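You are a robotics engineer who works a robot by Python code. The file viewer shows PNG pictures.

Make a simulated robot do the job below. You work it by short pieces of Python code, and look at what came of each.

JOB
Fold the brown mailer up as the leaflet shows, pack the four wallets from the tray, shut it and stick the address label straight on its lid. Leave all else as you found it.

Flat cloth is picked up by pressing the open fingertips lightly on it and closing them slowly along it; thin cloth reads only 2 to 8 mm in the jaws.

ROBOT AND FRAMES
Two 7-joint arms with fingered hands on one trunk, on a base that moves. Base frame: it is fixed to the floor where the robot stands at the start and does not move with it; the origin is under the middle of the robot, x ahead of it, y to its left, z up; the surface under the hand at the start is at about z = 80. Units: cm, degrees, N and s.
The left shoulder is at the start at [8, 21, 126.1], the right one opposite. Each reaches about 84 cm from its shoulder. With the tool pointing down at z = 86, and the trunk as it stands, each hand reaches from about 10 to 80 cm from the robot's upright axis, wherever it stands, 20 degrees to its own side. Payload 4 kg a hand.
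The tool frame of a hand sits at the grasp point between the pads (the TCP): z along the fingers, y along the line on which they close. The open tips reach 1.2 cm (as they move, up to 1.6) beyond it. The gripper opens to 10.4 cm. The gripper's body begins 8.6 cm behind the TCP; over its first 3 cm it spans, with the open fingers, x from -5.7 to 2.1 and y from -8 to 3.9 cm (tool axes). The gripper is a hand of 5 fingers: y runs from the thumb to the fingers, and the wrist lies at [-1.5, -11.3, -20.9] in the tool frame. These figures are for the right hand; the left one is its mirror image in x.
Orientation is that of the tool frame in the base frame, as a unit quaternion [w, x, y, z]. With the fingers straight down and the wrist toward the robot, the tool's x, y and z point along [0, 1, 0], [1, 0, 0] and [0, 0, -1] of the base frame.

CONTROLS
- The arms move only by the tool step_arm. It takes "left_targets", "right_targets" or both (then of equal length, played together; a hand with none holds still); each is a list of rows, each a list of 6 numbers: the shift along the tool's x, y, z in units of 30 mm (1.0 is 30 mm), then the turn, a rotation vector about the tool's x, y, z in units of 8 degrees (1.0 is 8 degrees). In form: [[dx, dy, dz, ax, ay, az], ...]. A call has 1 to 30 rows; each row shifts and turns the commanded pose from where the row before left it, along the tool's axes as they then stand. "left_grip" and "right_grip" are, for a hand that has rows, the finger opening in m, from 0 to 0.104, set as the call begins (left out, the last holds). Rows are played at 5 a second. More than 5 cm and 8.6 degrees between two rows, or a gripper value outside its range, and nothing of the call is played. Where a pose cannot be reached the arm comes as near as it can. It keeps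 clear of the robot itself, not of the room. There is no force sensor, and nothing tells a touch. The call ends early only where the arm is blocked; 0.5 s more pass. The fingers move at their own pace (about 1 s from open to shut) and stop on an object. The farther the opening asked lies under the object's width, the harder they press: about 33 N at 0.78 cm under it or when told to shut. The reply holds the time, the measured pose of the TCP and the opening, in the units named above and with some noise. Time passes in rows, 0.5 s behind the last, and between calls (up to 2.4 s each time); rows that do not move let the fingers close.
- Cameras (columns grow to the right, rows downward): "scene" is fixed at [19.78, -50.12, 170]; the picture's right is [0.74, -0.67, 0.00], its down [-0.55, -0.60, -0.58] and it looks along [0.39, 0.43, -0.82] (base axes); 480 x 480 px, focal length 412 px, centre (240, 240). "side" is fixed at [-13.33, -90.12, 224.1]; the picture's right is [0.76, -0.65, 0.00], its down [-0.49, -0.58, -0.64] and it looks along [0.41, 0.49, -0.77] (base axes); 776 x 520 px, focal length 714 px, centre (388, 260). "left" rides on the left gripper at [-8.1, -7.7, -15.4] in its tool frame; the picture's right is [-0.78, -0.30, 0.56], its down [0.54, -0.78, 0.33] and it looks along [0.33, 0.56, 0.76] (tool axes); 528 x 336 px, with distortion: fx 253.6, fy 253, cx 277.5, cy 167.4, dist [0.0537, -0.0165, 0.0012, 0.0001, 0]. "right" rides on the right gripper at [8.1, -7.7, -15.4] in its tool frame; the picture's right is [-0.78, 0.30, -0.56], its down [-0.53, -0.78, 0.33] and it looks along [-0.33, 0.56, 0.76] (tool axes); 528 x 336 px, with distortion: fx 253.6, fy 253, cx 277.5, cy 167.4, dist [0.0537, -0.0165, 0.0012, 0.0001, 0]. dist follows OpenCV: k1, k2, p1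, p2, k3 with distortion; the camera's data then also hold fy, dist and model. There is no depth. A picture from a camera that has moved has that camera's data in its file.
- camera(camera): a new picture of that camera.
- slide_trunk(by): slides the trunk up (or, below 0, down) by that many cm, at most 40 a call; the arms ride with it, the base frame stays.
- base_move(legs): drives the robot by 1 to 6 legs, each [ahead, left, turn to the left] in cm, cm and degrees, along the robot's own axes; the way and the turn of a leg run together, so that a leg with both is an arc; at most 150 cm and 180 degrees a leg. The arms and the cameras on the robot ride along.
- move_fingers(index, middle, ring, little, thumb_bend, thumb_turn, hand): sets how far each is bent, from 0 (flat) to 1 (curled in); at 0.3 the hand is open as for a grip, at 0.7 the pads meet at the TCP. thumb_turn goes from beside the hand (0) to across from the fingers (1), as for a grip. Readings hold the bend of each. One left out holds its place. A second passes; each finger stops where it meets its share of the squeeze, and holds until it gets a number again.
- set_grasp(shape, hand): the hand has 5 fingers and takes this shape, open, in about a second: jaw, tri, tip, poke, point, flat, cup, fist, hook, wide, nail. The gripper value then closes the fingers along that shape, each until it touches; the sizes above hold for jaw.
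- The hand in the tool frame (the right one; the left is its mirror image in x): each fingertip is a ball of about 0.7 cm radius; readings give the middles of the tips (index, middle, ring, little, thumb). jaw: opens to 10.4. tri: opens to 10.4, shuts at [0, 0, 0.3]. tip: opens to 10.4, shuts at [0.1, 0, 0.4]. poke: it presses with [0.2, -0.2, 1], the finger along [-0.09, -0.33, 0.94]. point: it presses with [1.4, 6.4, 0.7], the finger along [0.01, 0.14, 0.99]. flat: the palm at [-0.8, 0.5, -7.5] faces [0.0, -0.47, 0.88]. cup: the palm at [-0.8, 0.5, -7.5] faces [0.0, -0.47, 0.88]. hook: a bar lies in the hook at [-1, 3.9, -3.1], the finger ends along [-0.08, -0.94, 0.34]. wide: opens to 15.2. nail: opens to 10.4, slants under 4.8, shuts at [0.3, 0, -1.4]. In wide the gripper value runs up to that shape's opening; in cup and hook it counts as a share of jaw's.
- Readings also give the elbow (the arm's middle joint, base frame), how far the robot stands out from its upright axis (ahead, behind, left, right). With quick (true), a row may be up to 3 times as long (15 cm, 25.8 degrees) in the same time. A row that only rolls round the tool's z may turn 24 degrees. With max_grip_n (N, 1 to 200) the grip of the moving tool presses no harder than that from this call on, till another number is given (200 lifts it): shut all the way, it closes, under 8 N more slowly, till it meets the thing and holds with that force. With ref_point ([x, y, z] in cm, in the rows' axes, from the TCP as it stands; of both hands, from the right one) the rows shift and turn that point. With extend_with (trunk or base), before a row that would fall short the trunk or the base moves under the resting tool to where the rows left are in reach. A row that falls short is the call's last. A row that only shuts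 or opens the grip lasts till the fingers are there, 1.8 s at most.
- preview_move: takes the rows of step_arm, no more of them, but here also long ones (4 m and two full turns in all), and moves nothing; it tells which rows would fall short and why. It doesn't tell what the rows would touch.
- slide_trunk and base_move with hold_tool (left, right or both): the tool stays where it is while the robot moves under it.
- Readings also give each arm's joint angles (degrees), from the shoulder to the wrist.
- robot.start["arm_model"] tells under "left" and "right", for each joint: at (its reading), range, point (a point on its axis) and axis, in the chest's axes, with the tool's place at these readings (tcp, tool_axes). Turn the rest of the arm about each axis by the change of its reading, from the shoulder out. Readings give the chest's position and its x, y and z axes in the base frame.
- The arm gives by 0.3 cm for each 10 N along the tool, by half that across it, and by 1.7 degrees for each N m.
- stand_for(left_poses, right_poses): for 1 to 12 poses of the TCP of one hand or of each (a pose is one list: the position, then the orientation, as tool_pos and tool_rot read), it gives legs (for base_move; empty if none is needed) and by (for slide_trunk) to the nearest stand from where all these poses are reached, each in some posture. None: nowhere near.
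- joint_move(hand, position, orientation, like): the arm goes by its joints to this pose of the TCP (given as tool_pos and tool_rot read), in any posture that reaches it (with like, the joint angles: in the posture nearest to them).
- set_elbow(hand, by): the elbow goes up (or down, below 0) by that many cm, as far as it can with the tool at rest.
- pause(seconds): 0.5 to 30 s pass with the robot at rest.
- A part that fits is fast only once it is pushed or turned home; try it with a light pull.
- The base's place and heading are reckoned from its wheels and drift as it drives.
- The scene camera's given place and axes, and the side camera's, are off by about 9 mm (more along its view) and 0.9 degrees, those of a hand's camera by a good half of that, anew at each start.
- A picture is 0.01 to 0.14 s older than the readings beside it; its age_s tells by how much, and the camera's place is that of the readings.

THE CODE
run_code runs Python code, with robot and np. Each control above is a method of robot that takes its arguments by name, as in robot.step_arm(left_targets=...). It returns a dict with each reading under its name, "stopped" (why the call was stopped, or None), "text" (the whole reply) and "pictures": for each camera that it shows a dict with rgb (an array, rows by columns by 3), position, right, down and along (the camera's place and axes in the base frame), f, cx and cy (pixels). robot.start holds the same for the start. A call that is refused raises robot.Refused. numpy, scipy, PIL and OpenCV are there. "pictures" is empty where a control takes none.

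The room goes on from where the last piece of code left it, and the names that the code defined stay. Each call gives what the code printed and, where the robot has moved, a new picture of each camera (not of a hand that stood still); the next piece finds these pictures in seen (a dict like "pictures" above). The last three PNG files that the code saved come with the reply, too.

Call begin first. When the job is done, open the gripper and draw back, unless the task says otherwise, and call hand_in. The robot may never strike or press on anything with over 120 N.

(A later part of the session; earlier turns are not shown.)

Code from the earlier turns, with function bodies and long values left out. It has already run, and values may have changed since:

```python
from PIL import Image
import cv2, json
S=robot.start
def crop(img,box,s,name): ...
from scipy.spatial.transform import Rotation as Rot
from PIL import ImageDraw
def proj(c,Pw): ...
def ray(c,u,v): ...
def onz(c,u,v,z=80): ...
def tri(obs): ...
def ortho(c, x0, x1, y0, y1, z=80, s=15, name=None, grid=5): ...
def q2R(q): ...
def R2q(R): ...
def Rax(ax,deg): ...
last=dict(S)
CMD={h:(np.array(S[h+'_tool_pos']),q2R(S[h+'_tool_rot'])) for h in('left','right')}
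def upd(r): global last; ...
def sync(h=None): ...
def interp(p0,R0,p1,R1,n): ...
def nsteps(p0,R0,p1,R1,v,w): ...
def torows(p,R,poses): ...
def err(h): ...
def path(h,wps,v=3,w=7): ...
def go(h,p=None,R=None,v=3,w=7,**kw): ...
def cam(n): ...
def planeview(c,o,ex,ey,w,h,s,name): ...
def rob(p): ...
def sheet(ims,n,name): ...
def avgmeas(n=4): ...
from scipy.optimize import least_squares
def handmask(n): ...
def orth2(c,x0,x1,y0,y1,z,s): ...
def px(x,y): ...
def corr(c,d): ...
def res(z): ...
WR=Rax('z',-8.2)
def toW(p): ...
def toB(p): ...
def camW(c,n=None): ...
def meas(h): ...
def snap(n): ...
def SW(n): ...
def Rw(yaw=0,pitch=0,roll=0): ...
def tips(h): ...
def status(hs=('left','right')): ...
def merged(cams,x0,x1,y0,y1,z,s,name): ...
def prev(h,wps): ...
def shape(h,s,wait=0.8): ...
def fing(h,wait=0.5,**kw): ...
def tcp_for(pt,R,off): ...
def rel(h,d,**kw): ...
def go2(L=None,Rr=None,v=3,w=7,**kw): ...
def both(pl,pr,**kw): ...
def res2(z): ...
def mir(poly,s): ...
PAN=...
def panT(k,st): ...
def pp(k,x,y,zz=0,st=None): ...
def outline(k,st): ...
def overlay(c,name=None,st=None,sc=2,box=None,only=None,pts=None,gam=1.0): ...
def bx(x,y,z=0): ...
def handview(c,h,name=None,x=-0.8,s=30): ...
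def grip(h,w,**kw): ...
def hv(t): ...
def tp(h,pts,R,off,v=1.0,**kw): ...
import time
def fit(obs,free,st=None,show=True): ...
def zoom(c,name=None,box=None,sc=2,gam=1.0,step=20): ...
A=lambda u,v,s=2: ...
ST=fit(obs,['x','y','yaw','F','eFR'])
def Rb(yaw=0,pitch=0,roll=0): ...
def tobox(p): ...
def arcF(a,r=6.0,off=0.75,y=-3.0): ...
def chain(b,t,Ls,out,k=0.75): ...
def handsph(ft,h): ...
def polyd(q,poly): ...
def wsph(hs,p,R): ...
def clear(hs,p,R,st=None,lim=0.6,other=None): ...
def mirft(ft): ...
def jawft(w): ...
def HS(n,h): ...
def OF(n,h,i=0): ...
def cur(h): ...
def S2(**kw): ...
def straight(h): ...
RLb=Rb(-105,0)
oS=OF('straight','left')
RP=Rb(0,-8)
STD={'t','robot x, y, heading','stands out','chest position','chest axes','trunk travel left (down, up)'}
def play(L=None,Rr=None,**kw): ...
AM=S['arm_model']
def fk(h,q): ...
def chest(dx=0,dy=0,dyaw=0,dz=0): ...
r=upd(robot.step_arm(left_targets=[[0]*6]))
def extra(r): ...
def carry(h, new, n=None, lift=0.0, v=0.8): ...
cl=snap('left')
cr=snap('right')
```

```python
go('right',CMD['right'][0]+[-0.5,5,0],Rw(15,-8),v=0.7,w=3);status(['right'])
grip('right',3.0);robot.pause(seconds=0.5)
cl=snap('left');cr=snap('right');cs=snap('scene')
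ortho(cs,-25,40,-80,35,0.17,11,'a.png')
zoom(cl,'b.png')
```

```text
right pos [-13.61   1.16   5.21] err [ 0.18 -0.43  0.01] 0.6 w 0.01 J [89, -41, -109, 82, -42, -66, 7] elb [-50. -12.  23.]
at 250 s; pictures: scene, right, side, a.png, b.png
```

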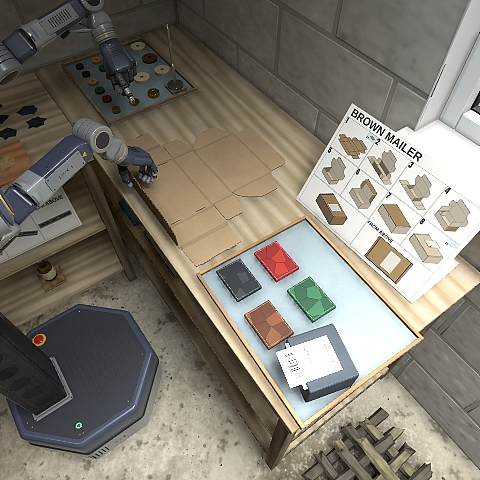

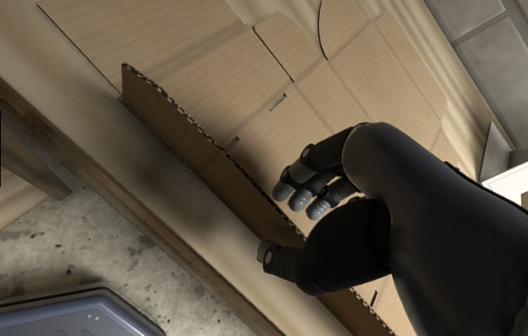

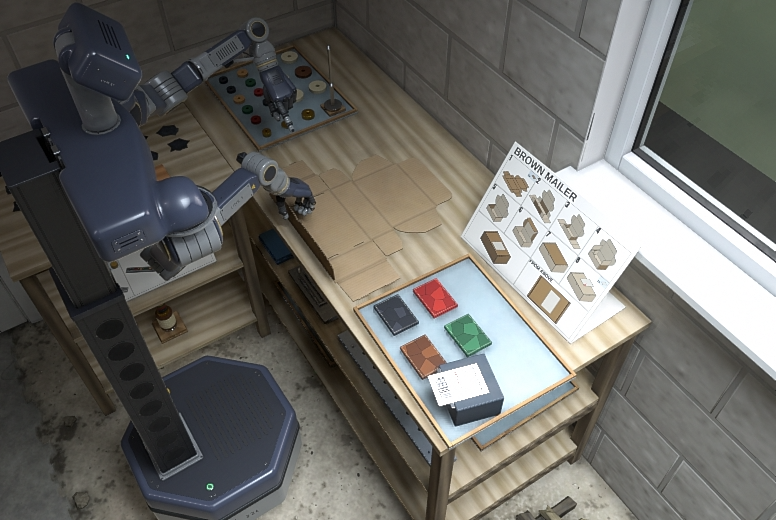

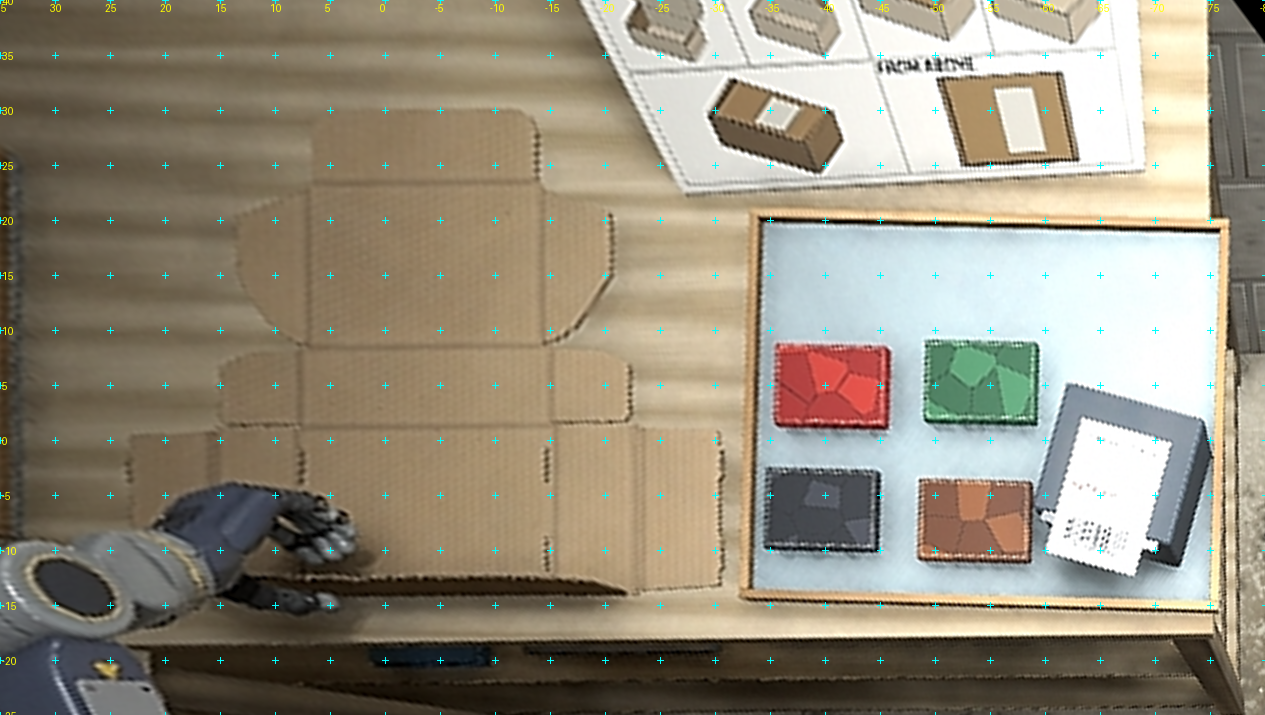

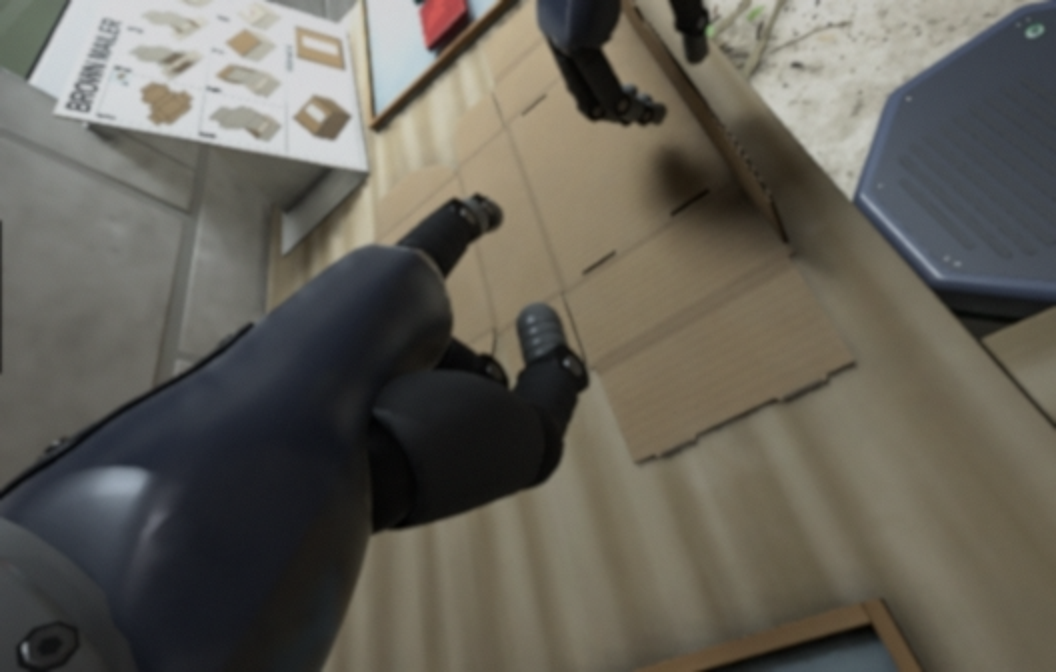

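```python
from scipy.ndimage import map_coordinates
def armsph():
    C=[];Rr_=[]
    for h in('left','right'):
        c,r=wsph(*cur(h));C.append(c);Rr_.append(r)
        p,R,pts,_=fk(h,last[h+'_joint angles']);pc,Rc=chest();pts=pts@Rc.T+pc
        for a,b in((pts[5],pts[3]),(pts[3],pts[1])):
            C.append(np.linspace(a,b,14));Rr_.append(np.full(14,5.5))
    return np.vstack(C),np.concatenate(Rr_)
def snap(n):
    r=upd(robot.camera(camera=n));c=camW(r['pictures'][n],n);c['arms']=armsph();return c
def samples(st,cams,only=None,step=0.5):
    out=[];Ts={k:panT(k,st) for k in PAN}
    for k in (only or PAN):
        if k in('rL','rR'):continue
        poly=np.array(PAN[k][3],float)
        for a,b in zip(poly,np.roll(poly,-1,0)):
            n=int(np.linalg.norm(b-a)/step)
            if n<1:continue
            d=(b-a)/np.linalg.norm(b-a)
            for s in (np.arange(n)+0.5)/n: out.append((k,*(a+(b-a)*s),*d))
    if only is None or 'bot' in only:
        for sx in(-1,1):
            for sy in(-1,1):
                for x in np.arange(2.6,5.6,0.3):out.append(('bot',sx*x,sy*11.12,1,0))
    K=np.array([o[0] for o in out]);Q=np.array([o[1:] for o in out]);L=np.c_[Q[:,:2],np.zeros(len(Q))];Dr=np.c_[Q[:,2:],np.zeros(len(Q))]
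    W=np.zeros_like(L);Wd=W.copy()
    for k in set(K):R,t=Ts[k];W[K==k]=L[K==k]@R.T+t;Wd[K==k]=Dr[K==k]@R.T
    res_=[]
    for c in cams:
        o=c['position'];d=W-o;n=np.linalg.norm(d,axis=1);u=d/n[:,None];ok=u@c['along']>0.55
        uv=proj(c,W);H_,W_=c['rgb'].shape[:2];ok&=(uv[:,0]>8)&(uv[:,0]<W_-6)&(uv[:,1]>6)&(uv[:,1]<H_-6)
        C,r=c['arms'];keep=np.linalg.norm(C-o,axis=1)>r+2.5;C=C[keep]-o;r=r[keep]
        t_=u@C.T;pd=np.sqrt(np.maximum((C*C).sum(1)[None]-t_**2,0));ok&=~((pd<r[None]+0.35)&(t_>0)&(t_<n[:,None])).any(1)
        for k,(R,t) in Ts.items():
            ol=(o-t)@R;ul=u@R;s=-ol[2]/np.where(abs(ul[:,2])<1e-6,1e-6,ul[:,2]);hit=ol+ul*s[:,None];hit[:,2]=0
            ok&=~((s>0)&(s<n-0.5)&(polyd(hit,PAN[k][3])<1e-6)&(K!=k))
        tn=proj(c,W+0.1*Wd)-uv;tn/=np.linalg.norm(tn,axis=1)[:,None]+1e-9
        res_.append((ok,np.c_[-tn[:,1],tn[:,0]]))
    return K,L,res_
def auto(cams,free,st=None,only=None,scales=(4,2.2,1.1),show=True):
    st=dict(st or ST)
    for sg in scales:
        K,L,vis=samples(st,cams,only);E=[]
        for c in cams:
            g=np.log(cv2.cvtColor(c['rgb'],cv2.COLOR_RGB2GRAY).astype(np.float32)+12);g=cv2.GaussianBlur(g,(0,0),0.8)
            gx=cv2.Sobel(g,cv2.CV_32F,1,0)/8;gy=cv2.Sobel(g,cv2.CV_32F,0,1)/8;m=np.hypot(gx,gy)+1e-6;w=np.tanh(m/0.035)**2/m**2
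            s_=sg*(1 if c['name'] in('left','right') else 0.6)
            E.append([cv2.GaussianBlur(a*w,(0,0),s_) for a in(gx*gx,gx*gy,gy*gy)])
        ks=list(set(K));idx={k:np.where(K==k)[0] for k in ks}
        def sc(s_):
            W=np.zeros_like(L)
            for k in ks:R,t=panT(k,s_);W[idx[k]]=L[idx[k]]@R.T+t
            tot=0
            for c,(ok,nr),e in zip(cams,vis,E):
                if not ok.any():continue
                uv=proj(c,W[ok])-0.5;n=nr[ok];v=[map_coordinates(a,[uv[:,1],uv[:,0]],order=1) for a in e]
                tot+=(v[0]*n[:,0]**2+2*v[1]*n[:,0]*n[:,1]+v[2]*n[:,1]**2).sum()*(1 if c['name'] in('left','right') else 0.5)
            return tot
        best=sc(st)
        for f in(1,0.4):
          for it in range(8):
            imp=False
            for k in free:
                d=f*sg*({'x':0.07,'y':0.07,'z':0.05,'yaw':0.25}.get(k,0.7))
                for s in(1,-1):
                    t=dict(st);t[k]=t.get(k,0)+s*d;v=sc(t)
                    if v>best+1e-4:best,st,imp=v,t,True;break
            if not imp:break
    if show:print({k:round(float(st[k]),1 if k not in'xy' else 2) for k in free},'n',[int(v[0].sum()) for v in vis],'score %.0f'%best)
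    return st
def overlay(c,name=None,st=None,sc=1.4,box=None,only=None,pts=None,gam=0.8):
    st=st or ST;im=(255*(c['rgb']/255.)**gam).astype(np.uint8)
    I=Image.fromarray(im);b=box or (0,0,I.width,I.height)
    I=I.crop(b);I=I.resize((int(I.width*sc),int(I.height*sc)),Image.BICUBIC);D=ImageDraw.Draw(I)
    K,L,vis=samples(st,[c],only,0.6);W=np.zeros_like(L)
    for k in set(K):R,t=panT(k,st);W[K==k]=L[K==k]@R.T+t
    if vis[0][0].any():
        for u,v in (proj(c,W[vis[0][0]])-b[:2])*sc:D.rectangle([u-.5,v-.5,u+.5,v+.5],fill=(0,255,255))
    if pts is not None:
        for u,v in (proj(c,pts)-b[:2])*sc: D.ellipse([u-3,v-3,u+3,v+3],outline=(255,0,0))
    if name:I.save(name)
    return I
def look(free=None,which=('left','right','scene'),show=('left','right'),**kw):
    global ST,CS
    CS={n:snap(n) for n in set(which)|set(show)}
    if free: ST=auto([CS[n] for n in which],free,**kw)
    if show: sheet([overlay(CS[n]) if n in('left','right') else overlay(CS[n],sc=2.6,box=(90,90,370,270) if n=='scene' else (220,125,500,305)) for n in show],2,'a.png')
ST.update(x=-6.3,y=-3.7,yaw=0)
t0=time.time();look(['x','y','yaw','F']);print(time.time()-t0)
```

```text
{'x': -6.36, 'y': -3.33, 'yaw': 0.2, 'F': 87.4} n [825, 716, 1134] score 870
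4.398317813873291
at 250 s; pictures: a.png
```

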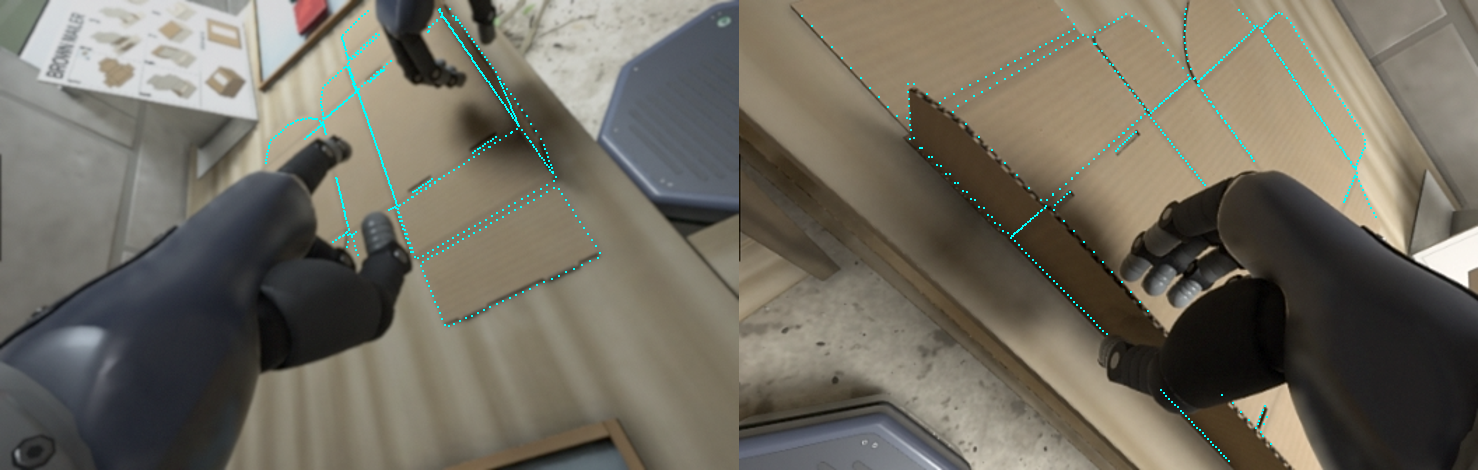

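```python
def wrist_ok(h,p,R,dz=0):
    pc,Rc=chest(dz=dz);sh=pc+Rc@np.array(AM[h]['point'][1]);w=np.array(p)+R@np.array([1.5 if h=='left' else -1.5,-11.3,-20.9]);return round(float(np.linalg.norm(w-sh)),1)
RL=Rw(-30);oL=OF('point','left')
go('right',bx(-7.85,4.5,5.2),Rb(0,-8),v=1,w=4);grip('right',0)
go('left',tcp_for(bx(8.6,23,9),RL,oL),RL);shape('left','point',1.2);print(last['left_fingertips'][0])
go('left',tcp_for(bx(8.6,23,1.5),RL,oL),v=2);go('left',tcp_for(bx(8.6,23,0.2),RL,oL),v=0.6);status();print(np.round(tobox(tips('left')[0]),2))
piv=bx(-7.85,4.5,5.2);pb=np.array([-7.85,4.5,5.2]);y0=ST['yaw'];Ls=[];Rs=[]
for s in np.linspace(0,1,25):
    w=y0+(30-y0)*s;pv=piv+np.array([0.3,-2.5,0])*s;c0=pv-Rax('z',w)@pb
    Rs.append((pv,Rw(w,-8)));Ls.append((tcp_for(c0+Rax('z',w)@[7.7,23,0.2],RL,oL),RL))
play(Ls,Rs);status();ST.update(x=c0[0],y=c0[1],yaw=30);print(c0)
rel('left',[0.6,0.4,0]);rel('left',[0,0,8],v=2)
look(['x','y','yaw','F'])
```

```text
[-1.42, 6.34, 0.01]
left pos [-2.54 24.22  0.43] err [0.07 0.17 0.3 ] 0.6 w 0.0 J [59, 36, -56, 65, 56, -61, -50] elb [-41.  26.  21.]
right pos [-14.03   0.85   5.23] err [ 0.19 -0.3   0.03] 0.7 w 0.0 J [87, -42, -108, 80, -52, -68, 25] elb [-50. -12.  23.]
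[ 8.71 23.13  0.47]
left pos [-14.37  26.82   0.54] err [0.1  0.04 0.41] 0.7 w 9.63 J [88, 18, -59, 84, 49, -76, -64] elb [-50.  19.  17.]
right pos [-13.69  -1.72   5.16] err [ 0.23 -0.36 -0.04] 0.5 w 0.0 J [92, -35, -110, 88, -27, -71, -14] elb [-49. -14.  21.]
[-4.87912143 -1.32848925  0.        ]
{'x': -5.55, 'y': -2.42, 'yaw': 26.2, 'F': 96.0} n [648, 684, 1050] score 742
at 268 s; pictures: scene, right, left, side, a.png
```

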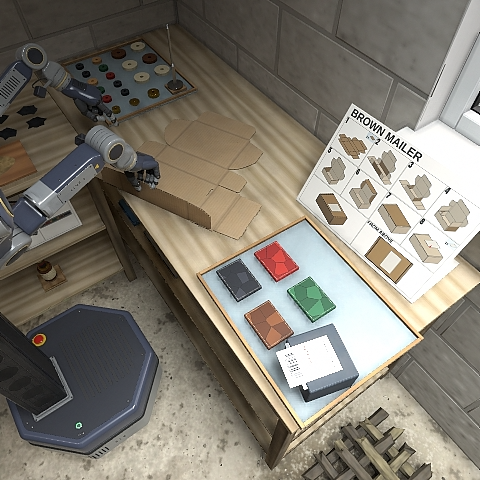

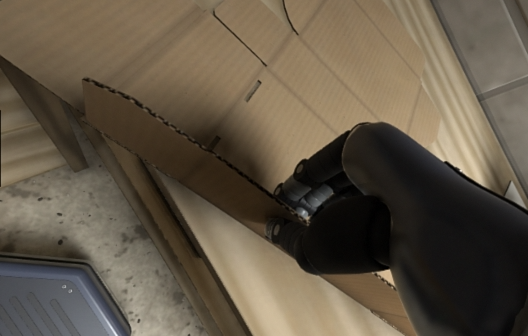

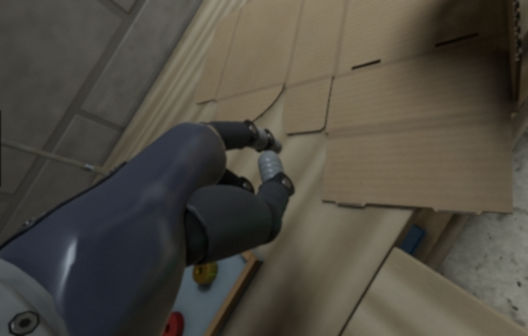

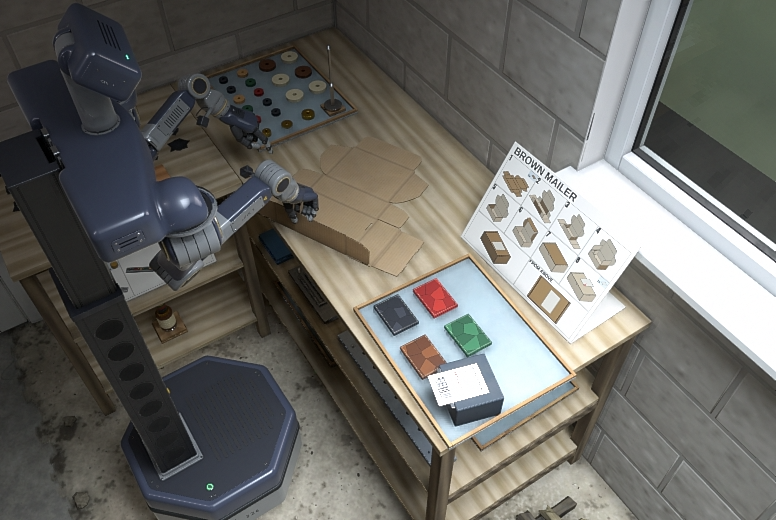

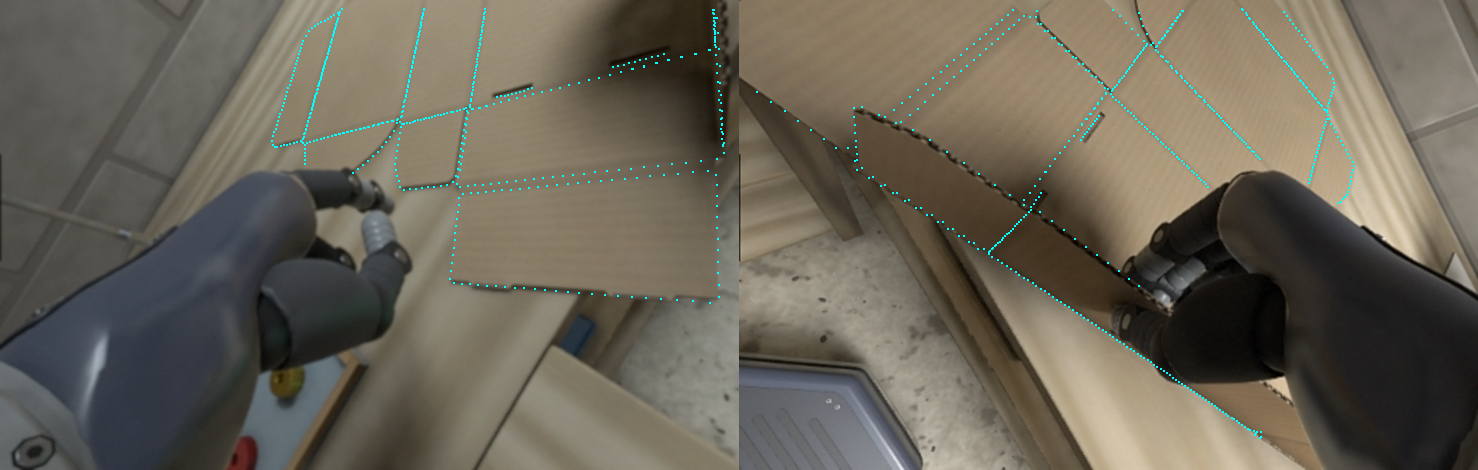

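```python
RLb=Rb(-103,0);oS=OF('straight','left')
for p in [(14,22,11),(14,22,2.5),(13.6,9,2.5),(8.6,9,6.4)]:print(p,wrist_ok('left',tcp_for(bx(*p),RLb,oS),RLb),wrist_ok('left',tcp_for(bx(*p),RLb,oS),RLb,-5))
fing('left',index=0,wait=0.6)
go('left',tcp_for(bx(14,22,12),RLb,oS),RLb)
p0,R0=CMD['right'];c0=bx(-7.65,4.5,0.1);ax=Rax('z',ST['yaw'])@[0,1,0];print(np.round(tobox(meas('right')[0]),2))
TIP=[]
for a in np.arange(3,40,3):
    d=Rax(ax,-a)@(p0-c0);d=d-0.2*min(a/9,1)*np.array([0,0,1.]);TIP.append((c0+d,Rax(ax,-a*0.85)@R0))
play(Rr=TIP);status()
look(None,show=('left','scene'))
```

```text
(14, 22, 11) 57.5 56.2
(14, 22, 2.5) 60.5 58.6
(13.6, 9, 2.5) 59.1 57.2
(8.6, 9, 6.4) 53.0 51.2
[-7.01  4.24  5.16]
left pos [-3.42 33.48  9.57] err [0.31 0.29 0.07] 0.3 w 5.07 J [48, 65, -49, 27, 80, -94, -106] elb [-32.  32.  32.]
right pos [-16.74  -2.97   4.44] err [ 0.19 -0.14  0.2 ] 0.8 w 0.0 J [23, -22, -53, 100, -22, -23, 2] elb [-60. -28.  19.]
at 274 s; pictures: scene, right, left, side, a.png
```

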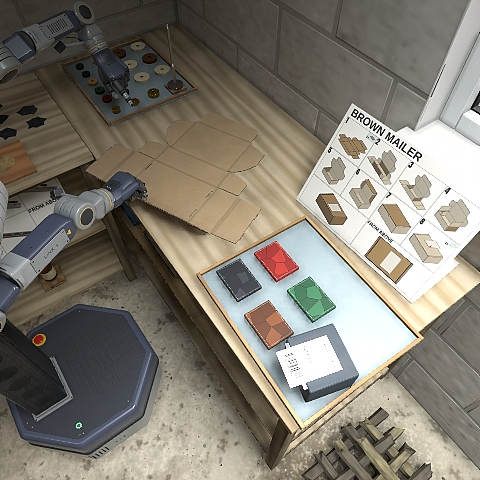

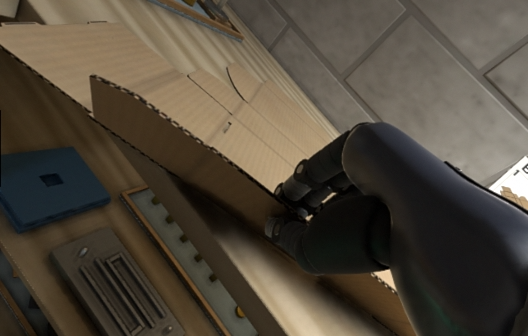

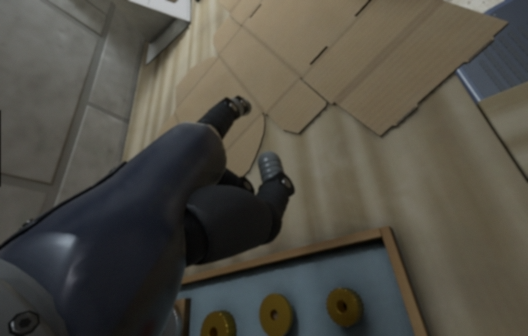

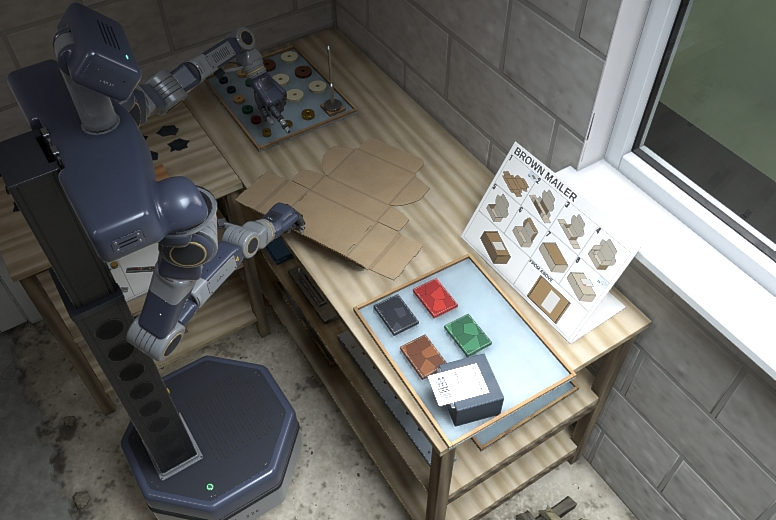

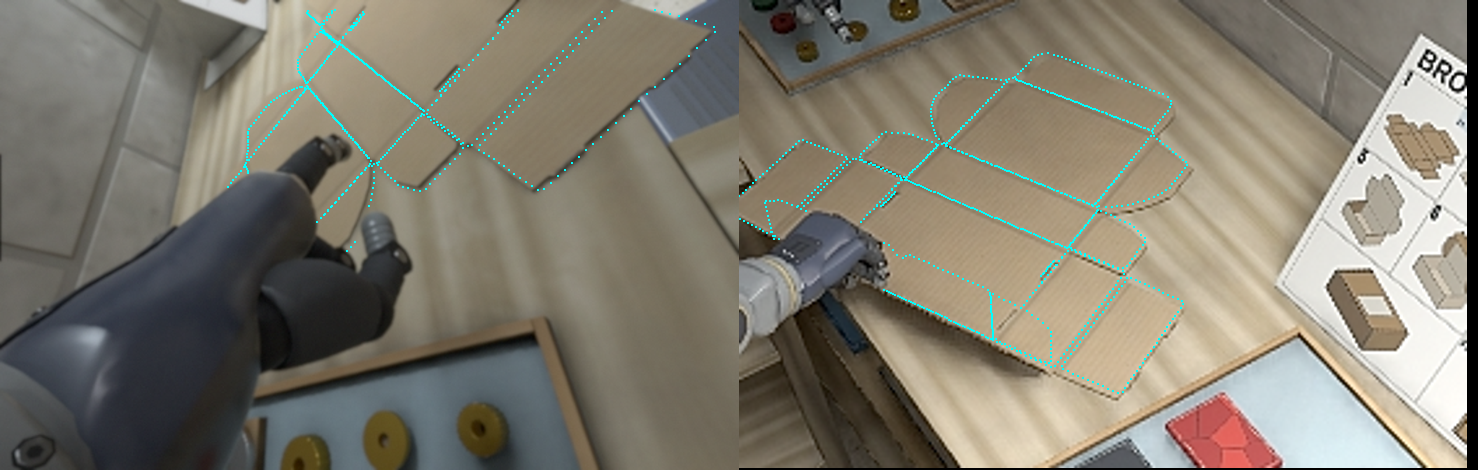

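```python
play(Rr=TIP[-2::-1]+[(p0,R0)]);grip('right',3.2);robot.pause(seconds=0.5)
ST['F']=88;look(['x','y','yaw','F'],show=('right',))
r=upd(robot.slide_trunk(by=-5,hold_tool='both'));print(extra(r));status();print(chest()[0])
```

```text
{'x': -5.43, 'y': -2.99, 'yaw': 24.2, 'F': 87.9} n [743, 674, 1073] score 723
[]
left pos [-3.42 33.57  9.69] err [0.3  0.38 0.19] 0.3 w 5.07 J [50, 68, -50, 34, 82, -98, -100] elb [-32.  33.  29.]
right pos [-13.74  -1.5    5.05] err [ 0.19 -0.15 -0.15] 0.2 w 3.23 J [94, -38, -115, 93, -28, -79, -14] elb [-48. -13.  17.]
[-55.44307775 -10.26271064  41.34      ]
at 281 s; pictures: scene, right, side, a.png
```

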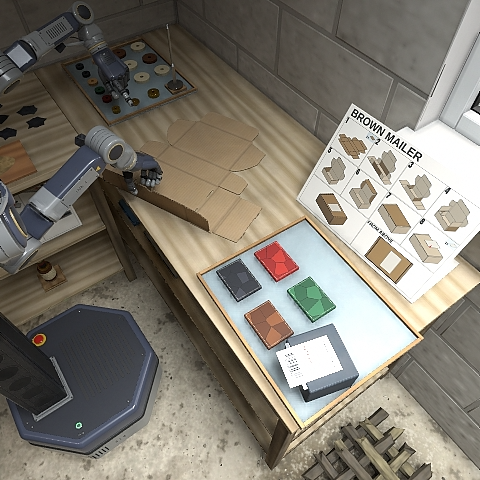

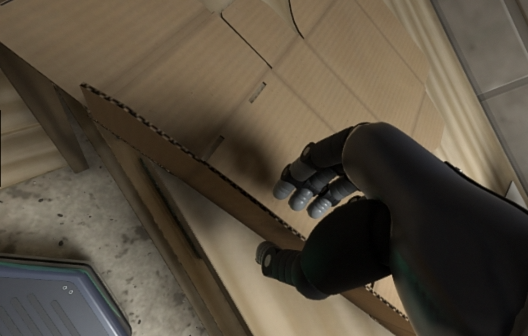

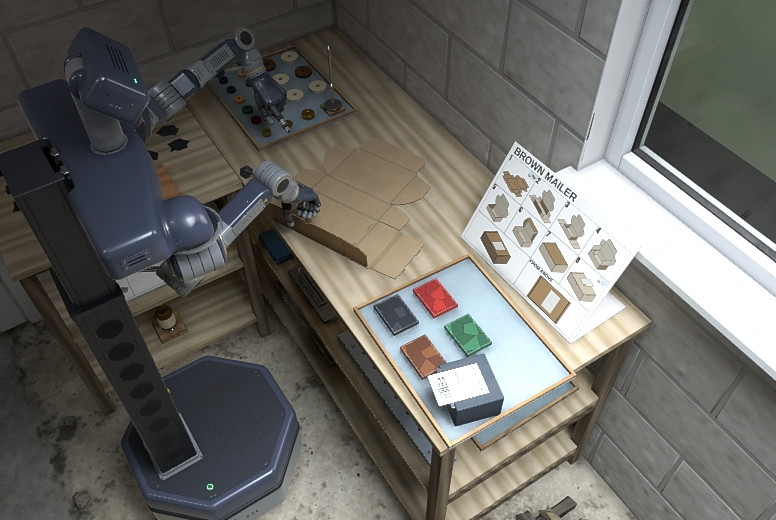

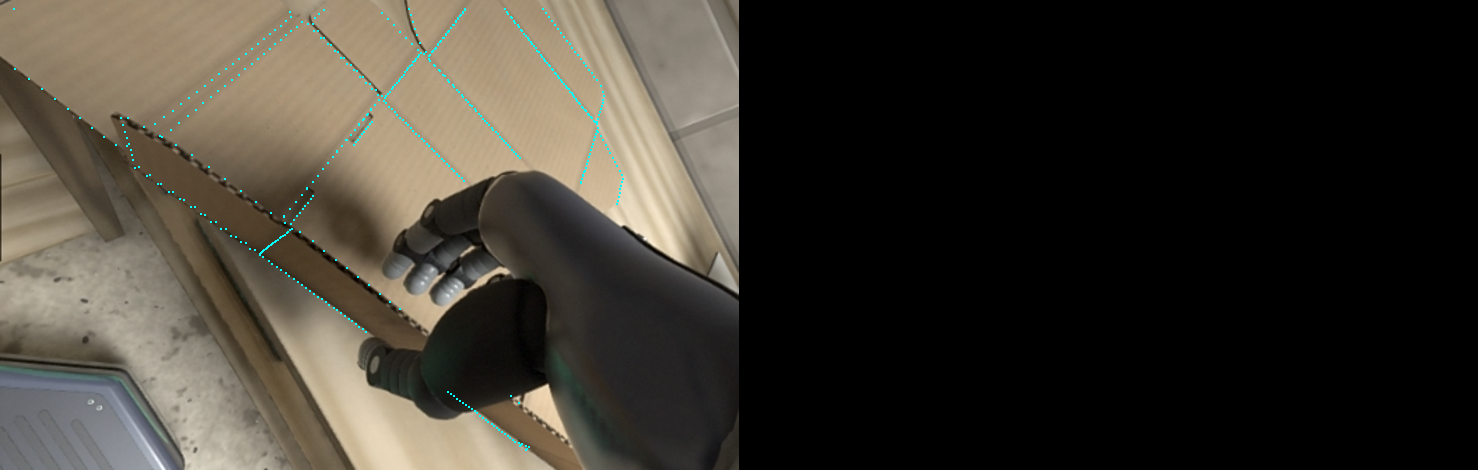

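```python
r=upd(robot.set_elbow(hand='right',by=14));print(extra(r));m=avgmeas(3)
for h in m:CMD[h]=m[h]
status();look(['x','y','yaw','F'],which=('right',),show=())
def liftpose(s,hb=0.0,y=5.5):
    # bottom inclined by s degrees about the back crease, which is hb above the table
    c0=bx(7.65,y,0.1);ax=Rax('z',ST['yaw'])@[0,1,0];p=bx(-7.85,y,5.0)
    return c0+Rax(ax,s)@(p-c0)+[0,0,hb]+Rax('z',ST['yaw'])@[hb*0.25,0,0],Rb(0,5-0.8*s)
LP=[liftpose(0),liftpose(20),liftpose(35,2),liftpose(45,5)]
print([np.round(tobox(p),1) for p,_ in LP]);print(prev('right',LP))
```

```text
[]
left pos [-3.41 33.58  9.62] err [ 0.  0. -0.] 0.0 w 5.07 J [50, 68, -50, 34, 82, -99, -100] elb [-32.  33.  29.]
right pos [-13.75  -1.58   5.19] err [ 0. -0.  0.] 0.0 w 3.23 J [89, -66, -84, 93, -48, -61, -38] elb [-50.  -4.  29.]
{'x': -5.41, 'y': -3.03, 'yaw': 24.1, 'F': 87.9} n [679] score 256
[array([-7.9,  5.5,  5. ]), array([-5.2,  5.5, 10. ]), array([-1.7,  5.5, 15. ]), array([ 1.4,  5.5, 19.5])]
right hand would fall short: row 3, 4 (row 3: joint 1, 2 at its end (1 is at the shoulder); short by 1.9 cm and 4.0 degrees; another posture of the arm reaches the last pose; with extend_with the robot looks for a place from which the rows are in reach)
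at 284 s; pictures: scene, side
```

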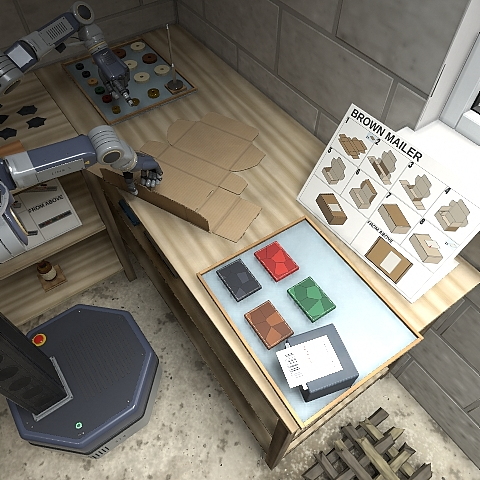

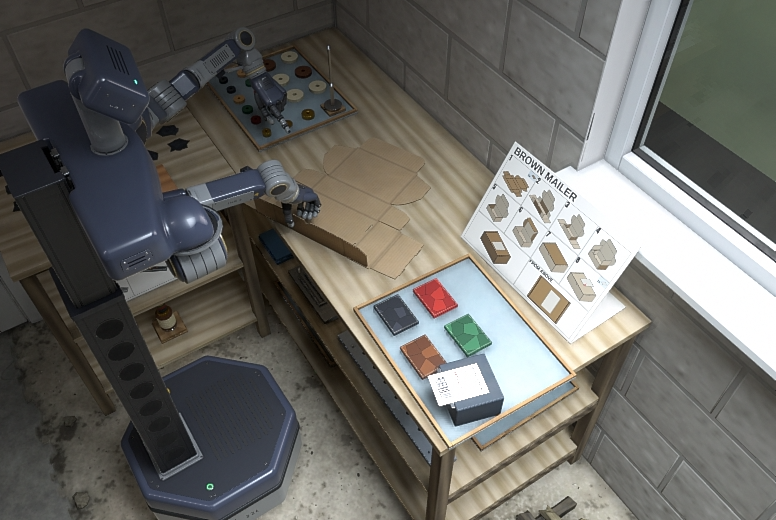

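```python
def ik(h,p,R,sw=50,q0=None,**ck):
    # sw: swivel from straight down towards the outside, degrees
    pc,Rc=chest(**ck);pt=Rc.T@(np.array(p)-pc);Rt=Rc.T@R;sg=1 if h=='left' else -1
    sh=np.array(AM[h]['point'][1]);w=pt+Rt@np.array([1.5*sg,-11.3,-20.9]);d=w-sh;n=np.linalg.norm(d);e=d/n
    dn=np.array([0,0,-1.]);dn=dn-e*(dn@e);dn/=np.linalg.norm(dn);ou=np.cross(e,dn)*sg
    el=sh+d/2+np.sqrt(max(30.06**2-n*n/4,0))*(np.cos(np.radians(sw))*dn+np.sin(np.radians(sw))*ou)
    lo,hi=np.array(AM[h]['range']).T
    def f(q):
        a,B,pts,_=fk(h,q);return np.concatenate([a-pt,20*Rot.from_matrix(B.T@Rt).as_rotvec(),0.05*(pts[3]-el)])
    best=None
    for q in ([q0] if q0 is not None else [[40,50,-45,90,45,-85,-20],[20,30,-10,90,10,-80,0],[60,60,-70,80,70,-80,-60]]):
        so=least_squares(f,np.clip(q,lo+2.1,hi-2.1),bounds=(lo+2,hi-2),max_nfev=60)
        if best is None or so.cost<best.cost-1e-4:best=so
    return np.round(best.x,1),round(float(np.linalg.norm(best.fun[:6])),2),np.round(pc+Rc@fk(h,best.x)[2][3],0)
def jmove(h,p,R,sw=50):
    q,e,el=ik(h,p,R,sw);print('ik',q,e,el)
    r=upd(robot.joint_move(hand=h,position=toB(p).tolist(),orientation=R2q(WR@R),like=q.tolist()));print(extra(r))
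    m=avgmeas(2);CMD[h]=m[h];status([h])
r=upd(robot.set_elbow(hand='right',by=-10))
go('right',bx(-7.85,4.5,11),v=2);go('right',bx(-8,-6,18),Rb(0,0))
for p,R in LP:print(ik('right',p,R,60))
jmove('right',bx(-8,-6,18),Rb(0,0),60)
```

```text
(array([ 12.6,  50.5, -95. , 100.2,  11.3, -76. ,  69.8]), 0.0, array([-25., -38.,  22.]))
(array([  2. ,  60.6, -76.3,  88.1,  38. , -86.2,  55.4]), 0.0, array([-21., -34.,  26.]))
(array([ -7.7,  71.2, -65.9,  68. ,  52.8, -93.7,  44. ]), 0.0, array([-19., -29.,  31.]))
(array([-16.7,  80.9, -61.1,  45.7,  59.3, -98.4,  33.4]), 0.0, array([-19., -24.,  35.]))
ik [ 28.2  63.  -75.7 111.5  39.7 -87.6  47.9] 0.0 [-24. -45.  27.]
Traceback (most recent call last):
  File "code45", line 23, in <module>
    jmove('right',bx(-8,-6,18),Rb(0,0),60)
    ~~~~~^^^^^^^^^^^^^^^^^^^^^^^^^^^^^^^^^
  File "code45", line 18, in jmove
    r=upd(robot.joint_move(hand=h,position=toB(p).tolist(),orientation=R2q(WR@R),like=q.tolist()));print(extra(r))
          ~~~~~~~~~~~~~~~~^^^^^^^^^^^^^^^^^^^^^^^^^^^^^^^^^^^^^^^^^^^^^^^^^^^^^^^^^^^^^^^^^^^^^^^
Refused: it found no way there; nothing moved
at 288 s; pictures: scene, right, side
```

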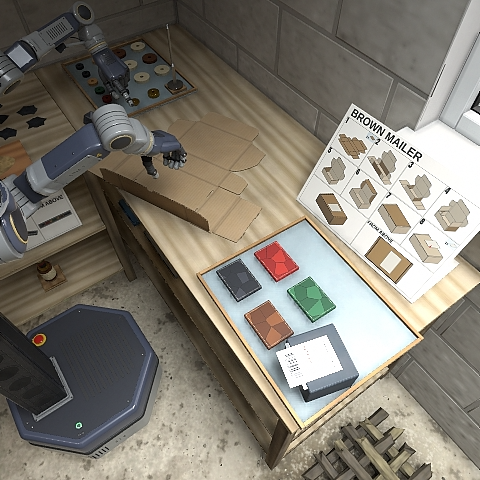

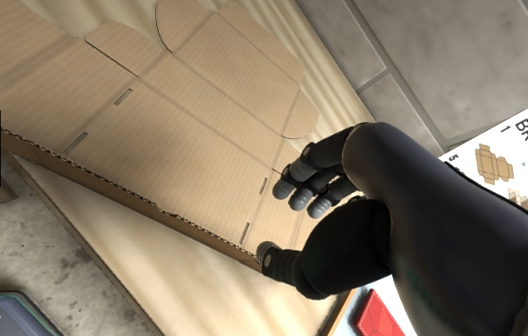

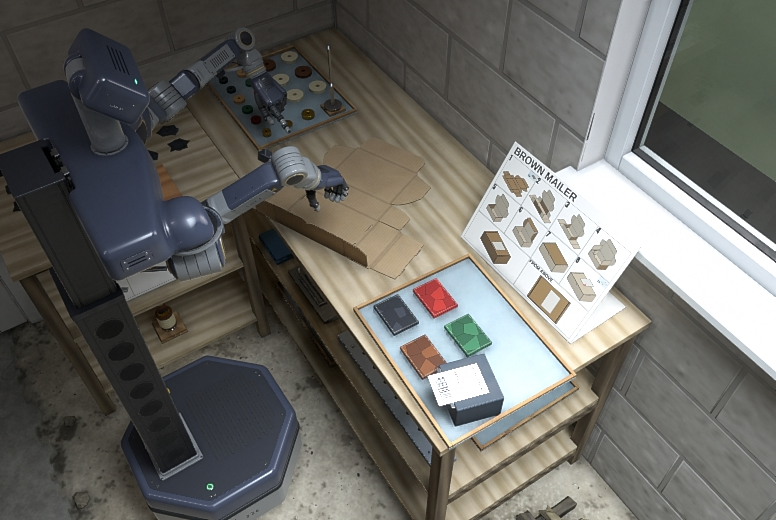

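```python
status(['right'])
r=upd(robot.set_elbow(hand='right',by=-15));status(['right'])
go('right',[-2,-28,17],Rw(10,15));status(['right'])
r=upd(robot.set_elbow(hand='right',by=-10));status(['right'])
```

```text
right pos [-10.08 -11.58  18.29] err [0.18 0.2  0.29] 0.4 w 3.23 J [104, -55, -112, 112, -36, -91, -37] elb [-43.  -7.  24.]
right pos [-10.07 -11.58  18.25] err [0.19 0.19 0.25] 0.5 w 3.23 J [106, -52, -115, 112, -35, -93, -35] elb [-43.  -8.  22.]
NOTE ['right hand out of reach, approached as far as the arm can: row 3 (row 3: joint 1, 2 at its end (1 is at the shoulder); short by 1.7 cm and 2.0 degrees)']
STOPPED None
right pos [ -7.43 -17.26  17.57] err [-5.43 10.74  0.57] 13.5 w 3.23 J [106, -66, -97, 115, -37, -80, -54] elb [-42.  -5.  29.]
Traceback (most recent call last):
  File "code46", line 4, in <module>
    go('right',[-2,-28,17],Rw(10,15));status(['right'])
    ~~^^^^^^^^^^^^^^^^^^^^^^^^^^^^^^^
  File "code3", line 59, in go
    return play(L=ps,**kw) if h=='left' else play(Rr=ps,**kw)
                                             ~~~~^^^^^^^^^^^^
  File "code37", line 21, in play
    raise RuntimeError('move ended early')
RuntimeError: move ended early
at 290 s; pictures: scene, right, side
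```

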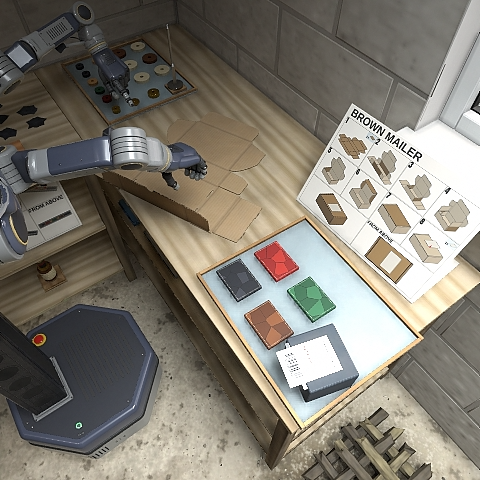

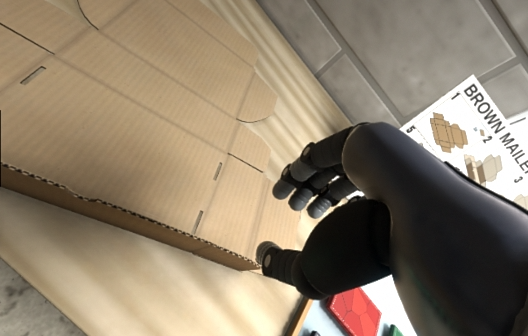

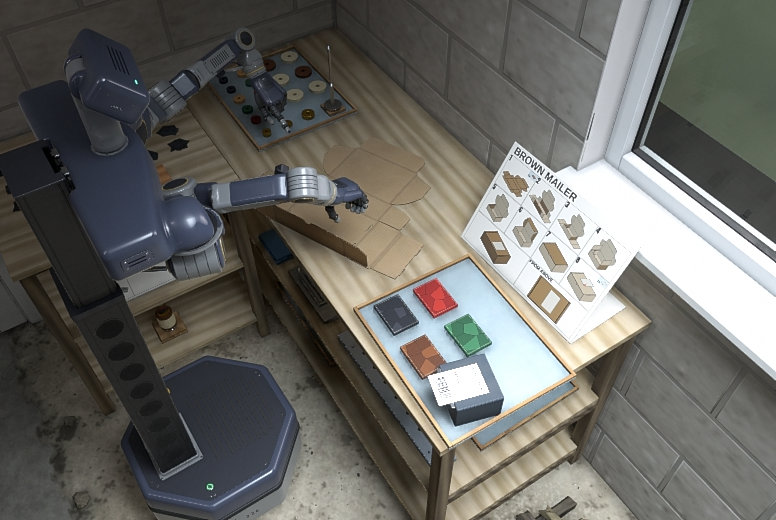

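```python
q0=np.array(last['right_joint angles']);pc,Rc=chest()
cands=[]
for p,R in [([-7,-17,18],Rw(15,5)),([-10,-25,15],Rw(10,10)),([-15,-20,14],Rw(20,20)),([-5,-20,14],Rw(20,10)),([-5,-30,16],Rw(0,0))]:
    for sw in(0,25):
        q,e,el=ik('right',p,R,sw)
        P_=np.array([pc+Rc@fk('right',q0+(q-q0)*s)[0] for s in np.linspace(0,1,15)]);E_=np.array([pc+Rc@fk('right',q0+(q-q0)*s)[2][3] for s in np.linspace(0,1,15)])
        print(p,sw,q,el,'min',np.round(P_.min(0)),'max',np.round(P_.max(0)),'elb',np.round(E_.min(0)))
        cands.append((p,R,q))
```

```text
[-7, -17, 18] 0 [-17.4  26.9  -0.  113.5  -2.5 -98.5   2.5] [-36. -28.  13.] min [-27. -30.  -3.] max [ -7. -14.  18.] elb [-57. -32.  11.]
[-7, -17, 18] 25 [ 20.   35.6 -46.3 113.5  14.1 -96.4  23.4] [-32. -38.  16.] min [-21. -24.   0.] max [ -7. -14.  18.] elb [-53. -38.  11.]
[-10, -25, 15] 0 [ -4.1   9.3  -0.2 125.2   3.2 -87.6  -3.1] [-44. -31.  11.] min [-27. -30.  -1.] max [ -8. -14.  18.] elb [-58. -32.  11.]
[-10, -25, 15] 25 [ 59.1  24.8 -73.2 125.2  13.3 -84.3  18.9] [-42. -43.  14.] min [-14. -25.   7.] max [ -8. -17.  18.] elb [-51. -43.  11.]
[-15, -20, 14] 0 [-1.220e+01 -1.170e+01  1.000e-01  1.338e+02  6.100e+00 -6.540e+01
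 -6.100e+00] [-55. -33.  12.] min [-27. -24.   0.] max [ -8. -13.  18.] elb [-63. -33.  12.]
[-15, -20, 14] 25 [-80.6 -24.7  56.2 133.8   4.8 -63.2  19.4] [-51. -45.  14.] min [-40. -33.  -5.] max [ -8. -10.  18.] elb [-70. -45.  14.]
[-5, -20, 14] 0 [-8.100e+00  1.790e+01 -1.000e-01  1.118e+02  7.700e+00 -8.320e+01
 -8.000e+00] [-40. -30.  12.] min [-26. -29.  -4.] max [ -5. -14.  18.] elb [-57. -32.  11.]
[-5, -20, 14] 25 [ 38.7  28.7 -57.8 111.8  18.6 -78.5  12.3] [-37. -41.  14.] min [-16. -23.   2.] max [ -5. -15.  18.] elb [-52. -41.  11.]
[-5, -30, 16] 0 [ 1.800e+00  2.720e+01 -1.000e-01  1.102e+02  3.000e-01 -1.004e+02
 -2.000e-01] [-35. -31.  14.] min [-27. -37.  -4.] max [ -5. -15.  18.] elb [-56. -33.  11.]
[-5, -30, 16] 25 [ 38.4  35.6 -46.1 110.2  17.9 -97.1  20.2] [-35. -42.  16.] min [-20. -32.  -0.] max [ -5. -15.  18.] elb [-52. -42.  11.]
at 290 s; pictures: none, as the robot has not moved
```

```python
np.set_printoptions(suppress=True,linewidth=160)
cands=[]
for p in ([-10,-25,20],[-12,-30,24],[-14,-22,22],[-8,-20,24]):
  for R in (Rw(20,10),Rw(30,20)):
    for sw in(30,50):
        q,e,el=ik('right',p,R,sw,q0=[60,35,-80,120,15,-85,20])
        P_=np.array([pc+Rc@fk('right',q0+(q-q0)*s)[0] for s in np.linspace(0,1,15)])
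        cands.append((P_[:,2].min(),p,R,q,el))
cands.sort(key=lambda a:-a[0])
for zmin,p,R,q,el in cands[:5]:
    print(round(zmin,1),p,q,el)
    if zmin<13:break
    try:
        r=upd(robot.joint_move(hand='right',position=toB(p).tolist(),orientation=R2q(WR@R),like=q.tolist()));print(extra(r));break
    except robot.Refused as e:print(e)
m=avgmeas(2);CMD['right']=m['right'];status()
```

```text
12.2 [-14, -22, 22] [ 74.   49.3 -84.6 136.1  40.9 -68.   21.5] [-42. -53.  21.]
left pos [-3.42 33.55  9.6 ] err [-0.01 -0.03 -0.02] 0.0 w 5.07 J [50, 68, -50, 34, 82, -99, -100] elb [-32.  33.  29.]
right pos [ -7.44 -17.24  17.57] err [ 0. -0.  0.] 0.0 w 3.23 J [106, -66, -97, 115, -37, -80, -54] elb [-42.  -5.  29.]
at 291 s; pictures: scene, side
```

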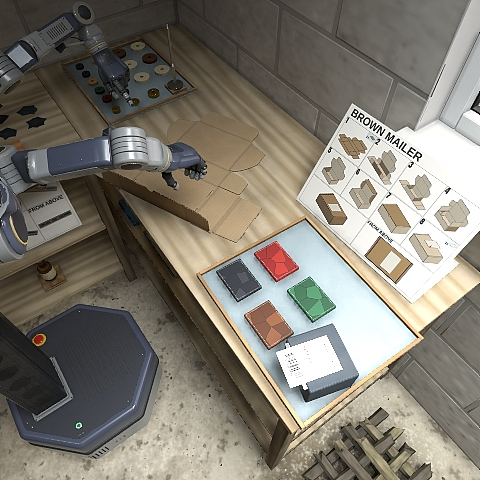

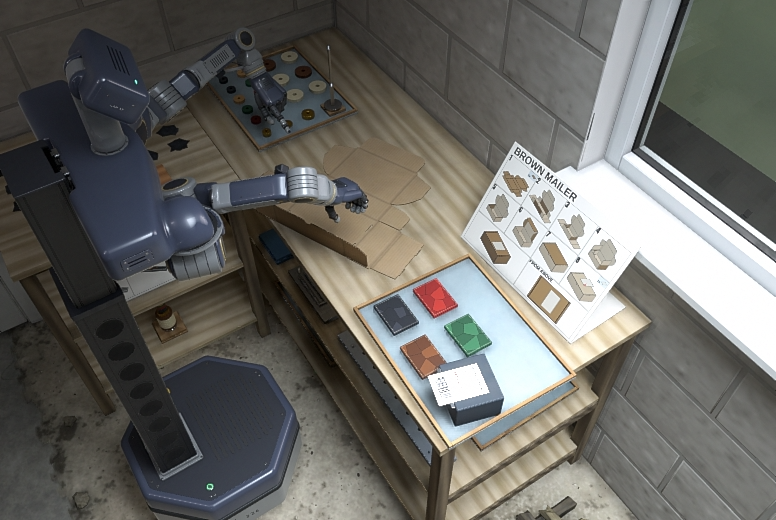

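```python
r=upd(robot.slide_trunk(by=14));m=avgmeas(2)
for h in m:CMD[h]=m[h]
go('right',[-12,-8,22],Rw(25,20));status(['right'])
def reposture(h,targets,zsafe=13):
    q0=np.array(last[h+'_joint angles']);pc,Rc=chest();cands=[];z0=meas(h)[0][2]
    for p,R in targets:
        for sw in(30,50):
            q,e,el=ik(h,p,R,sw,q0=[60,35,-80,120,15,-85,20])
            P_=np.array([pc+Rc@fk(h,q0+(q-q0)*s)[0] for s in np.linspace(0,1,15)])
            cands.append((P_[:,2].min()-min(z0,p[2]),P_[:,2].min(),p,R,q,el))
    cands.sort(key=lambda a:-a[0])
    for d,zmin,p,R,q,el in cands[:6]:
        print(round(d,1),round(zmin,1),p,q,el)
        if zmin<zsafe:continue
        try:
            r=upd(robot.joint_move(hand=h,position=toB(p).tolist(),orientation=R2q(WR@R),like=q.tolist()));print(extra(r));break
        except robot.Refused as e:print(e)
    m=avgmeas(2);CMD[h]=m[h];status([h])
reposture('right',[(p,R) for p in([-10,-20,28],[-14,-22,32],[-10,-14,26]) for R in(Rw(30,20),Rw(25,10))])
```

```text
right pos [-11.58  -7.71  21.95] err [ 0.42  0.29 -0.05] 0.3 w 3.23 J [68, -41, -73, 112, -6, -48, -39] elb [-57. -14.  33.]
0.2 22.2 [-10, -20, 28] [ 78.6  26.5 -94.3 123.   27.7 -60.3   2.6] [-46. -45.  28.]
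[]
right pos [-10.02 -20.06  27.96] err [0. 0. 0.] 0.0 w 3.23 J [79, 26, -94, 123, 28, -61, 2] elb [-46. -45.  28.]
at 300 s; pictures: scene, right, left, side
```

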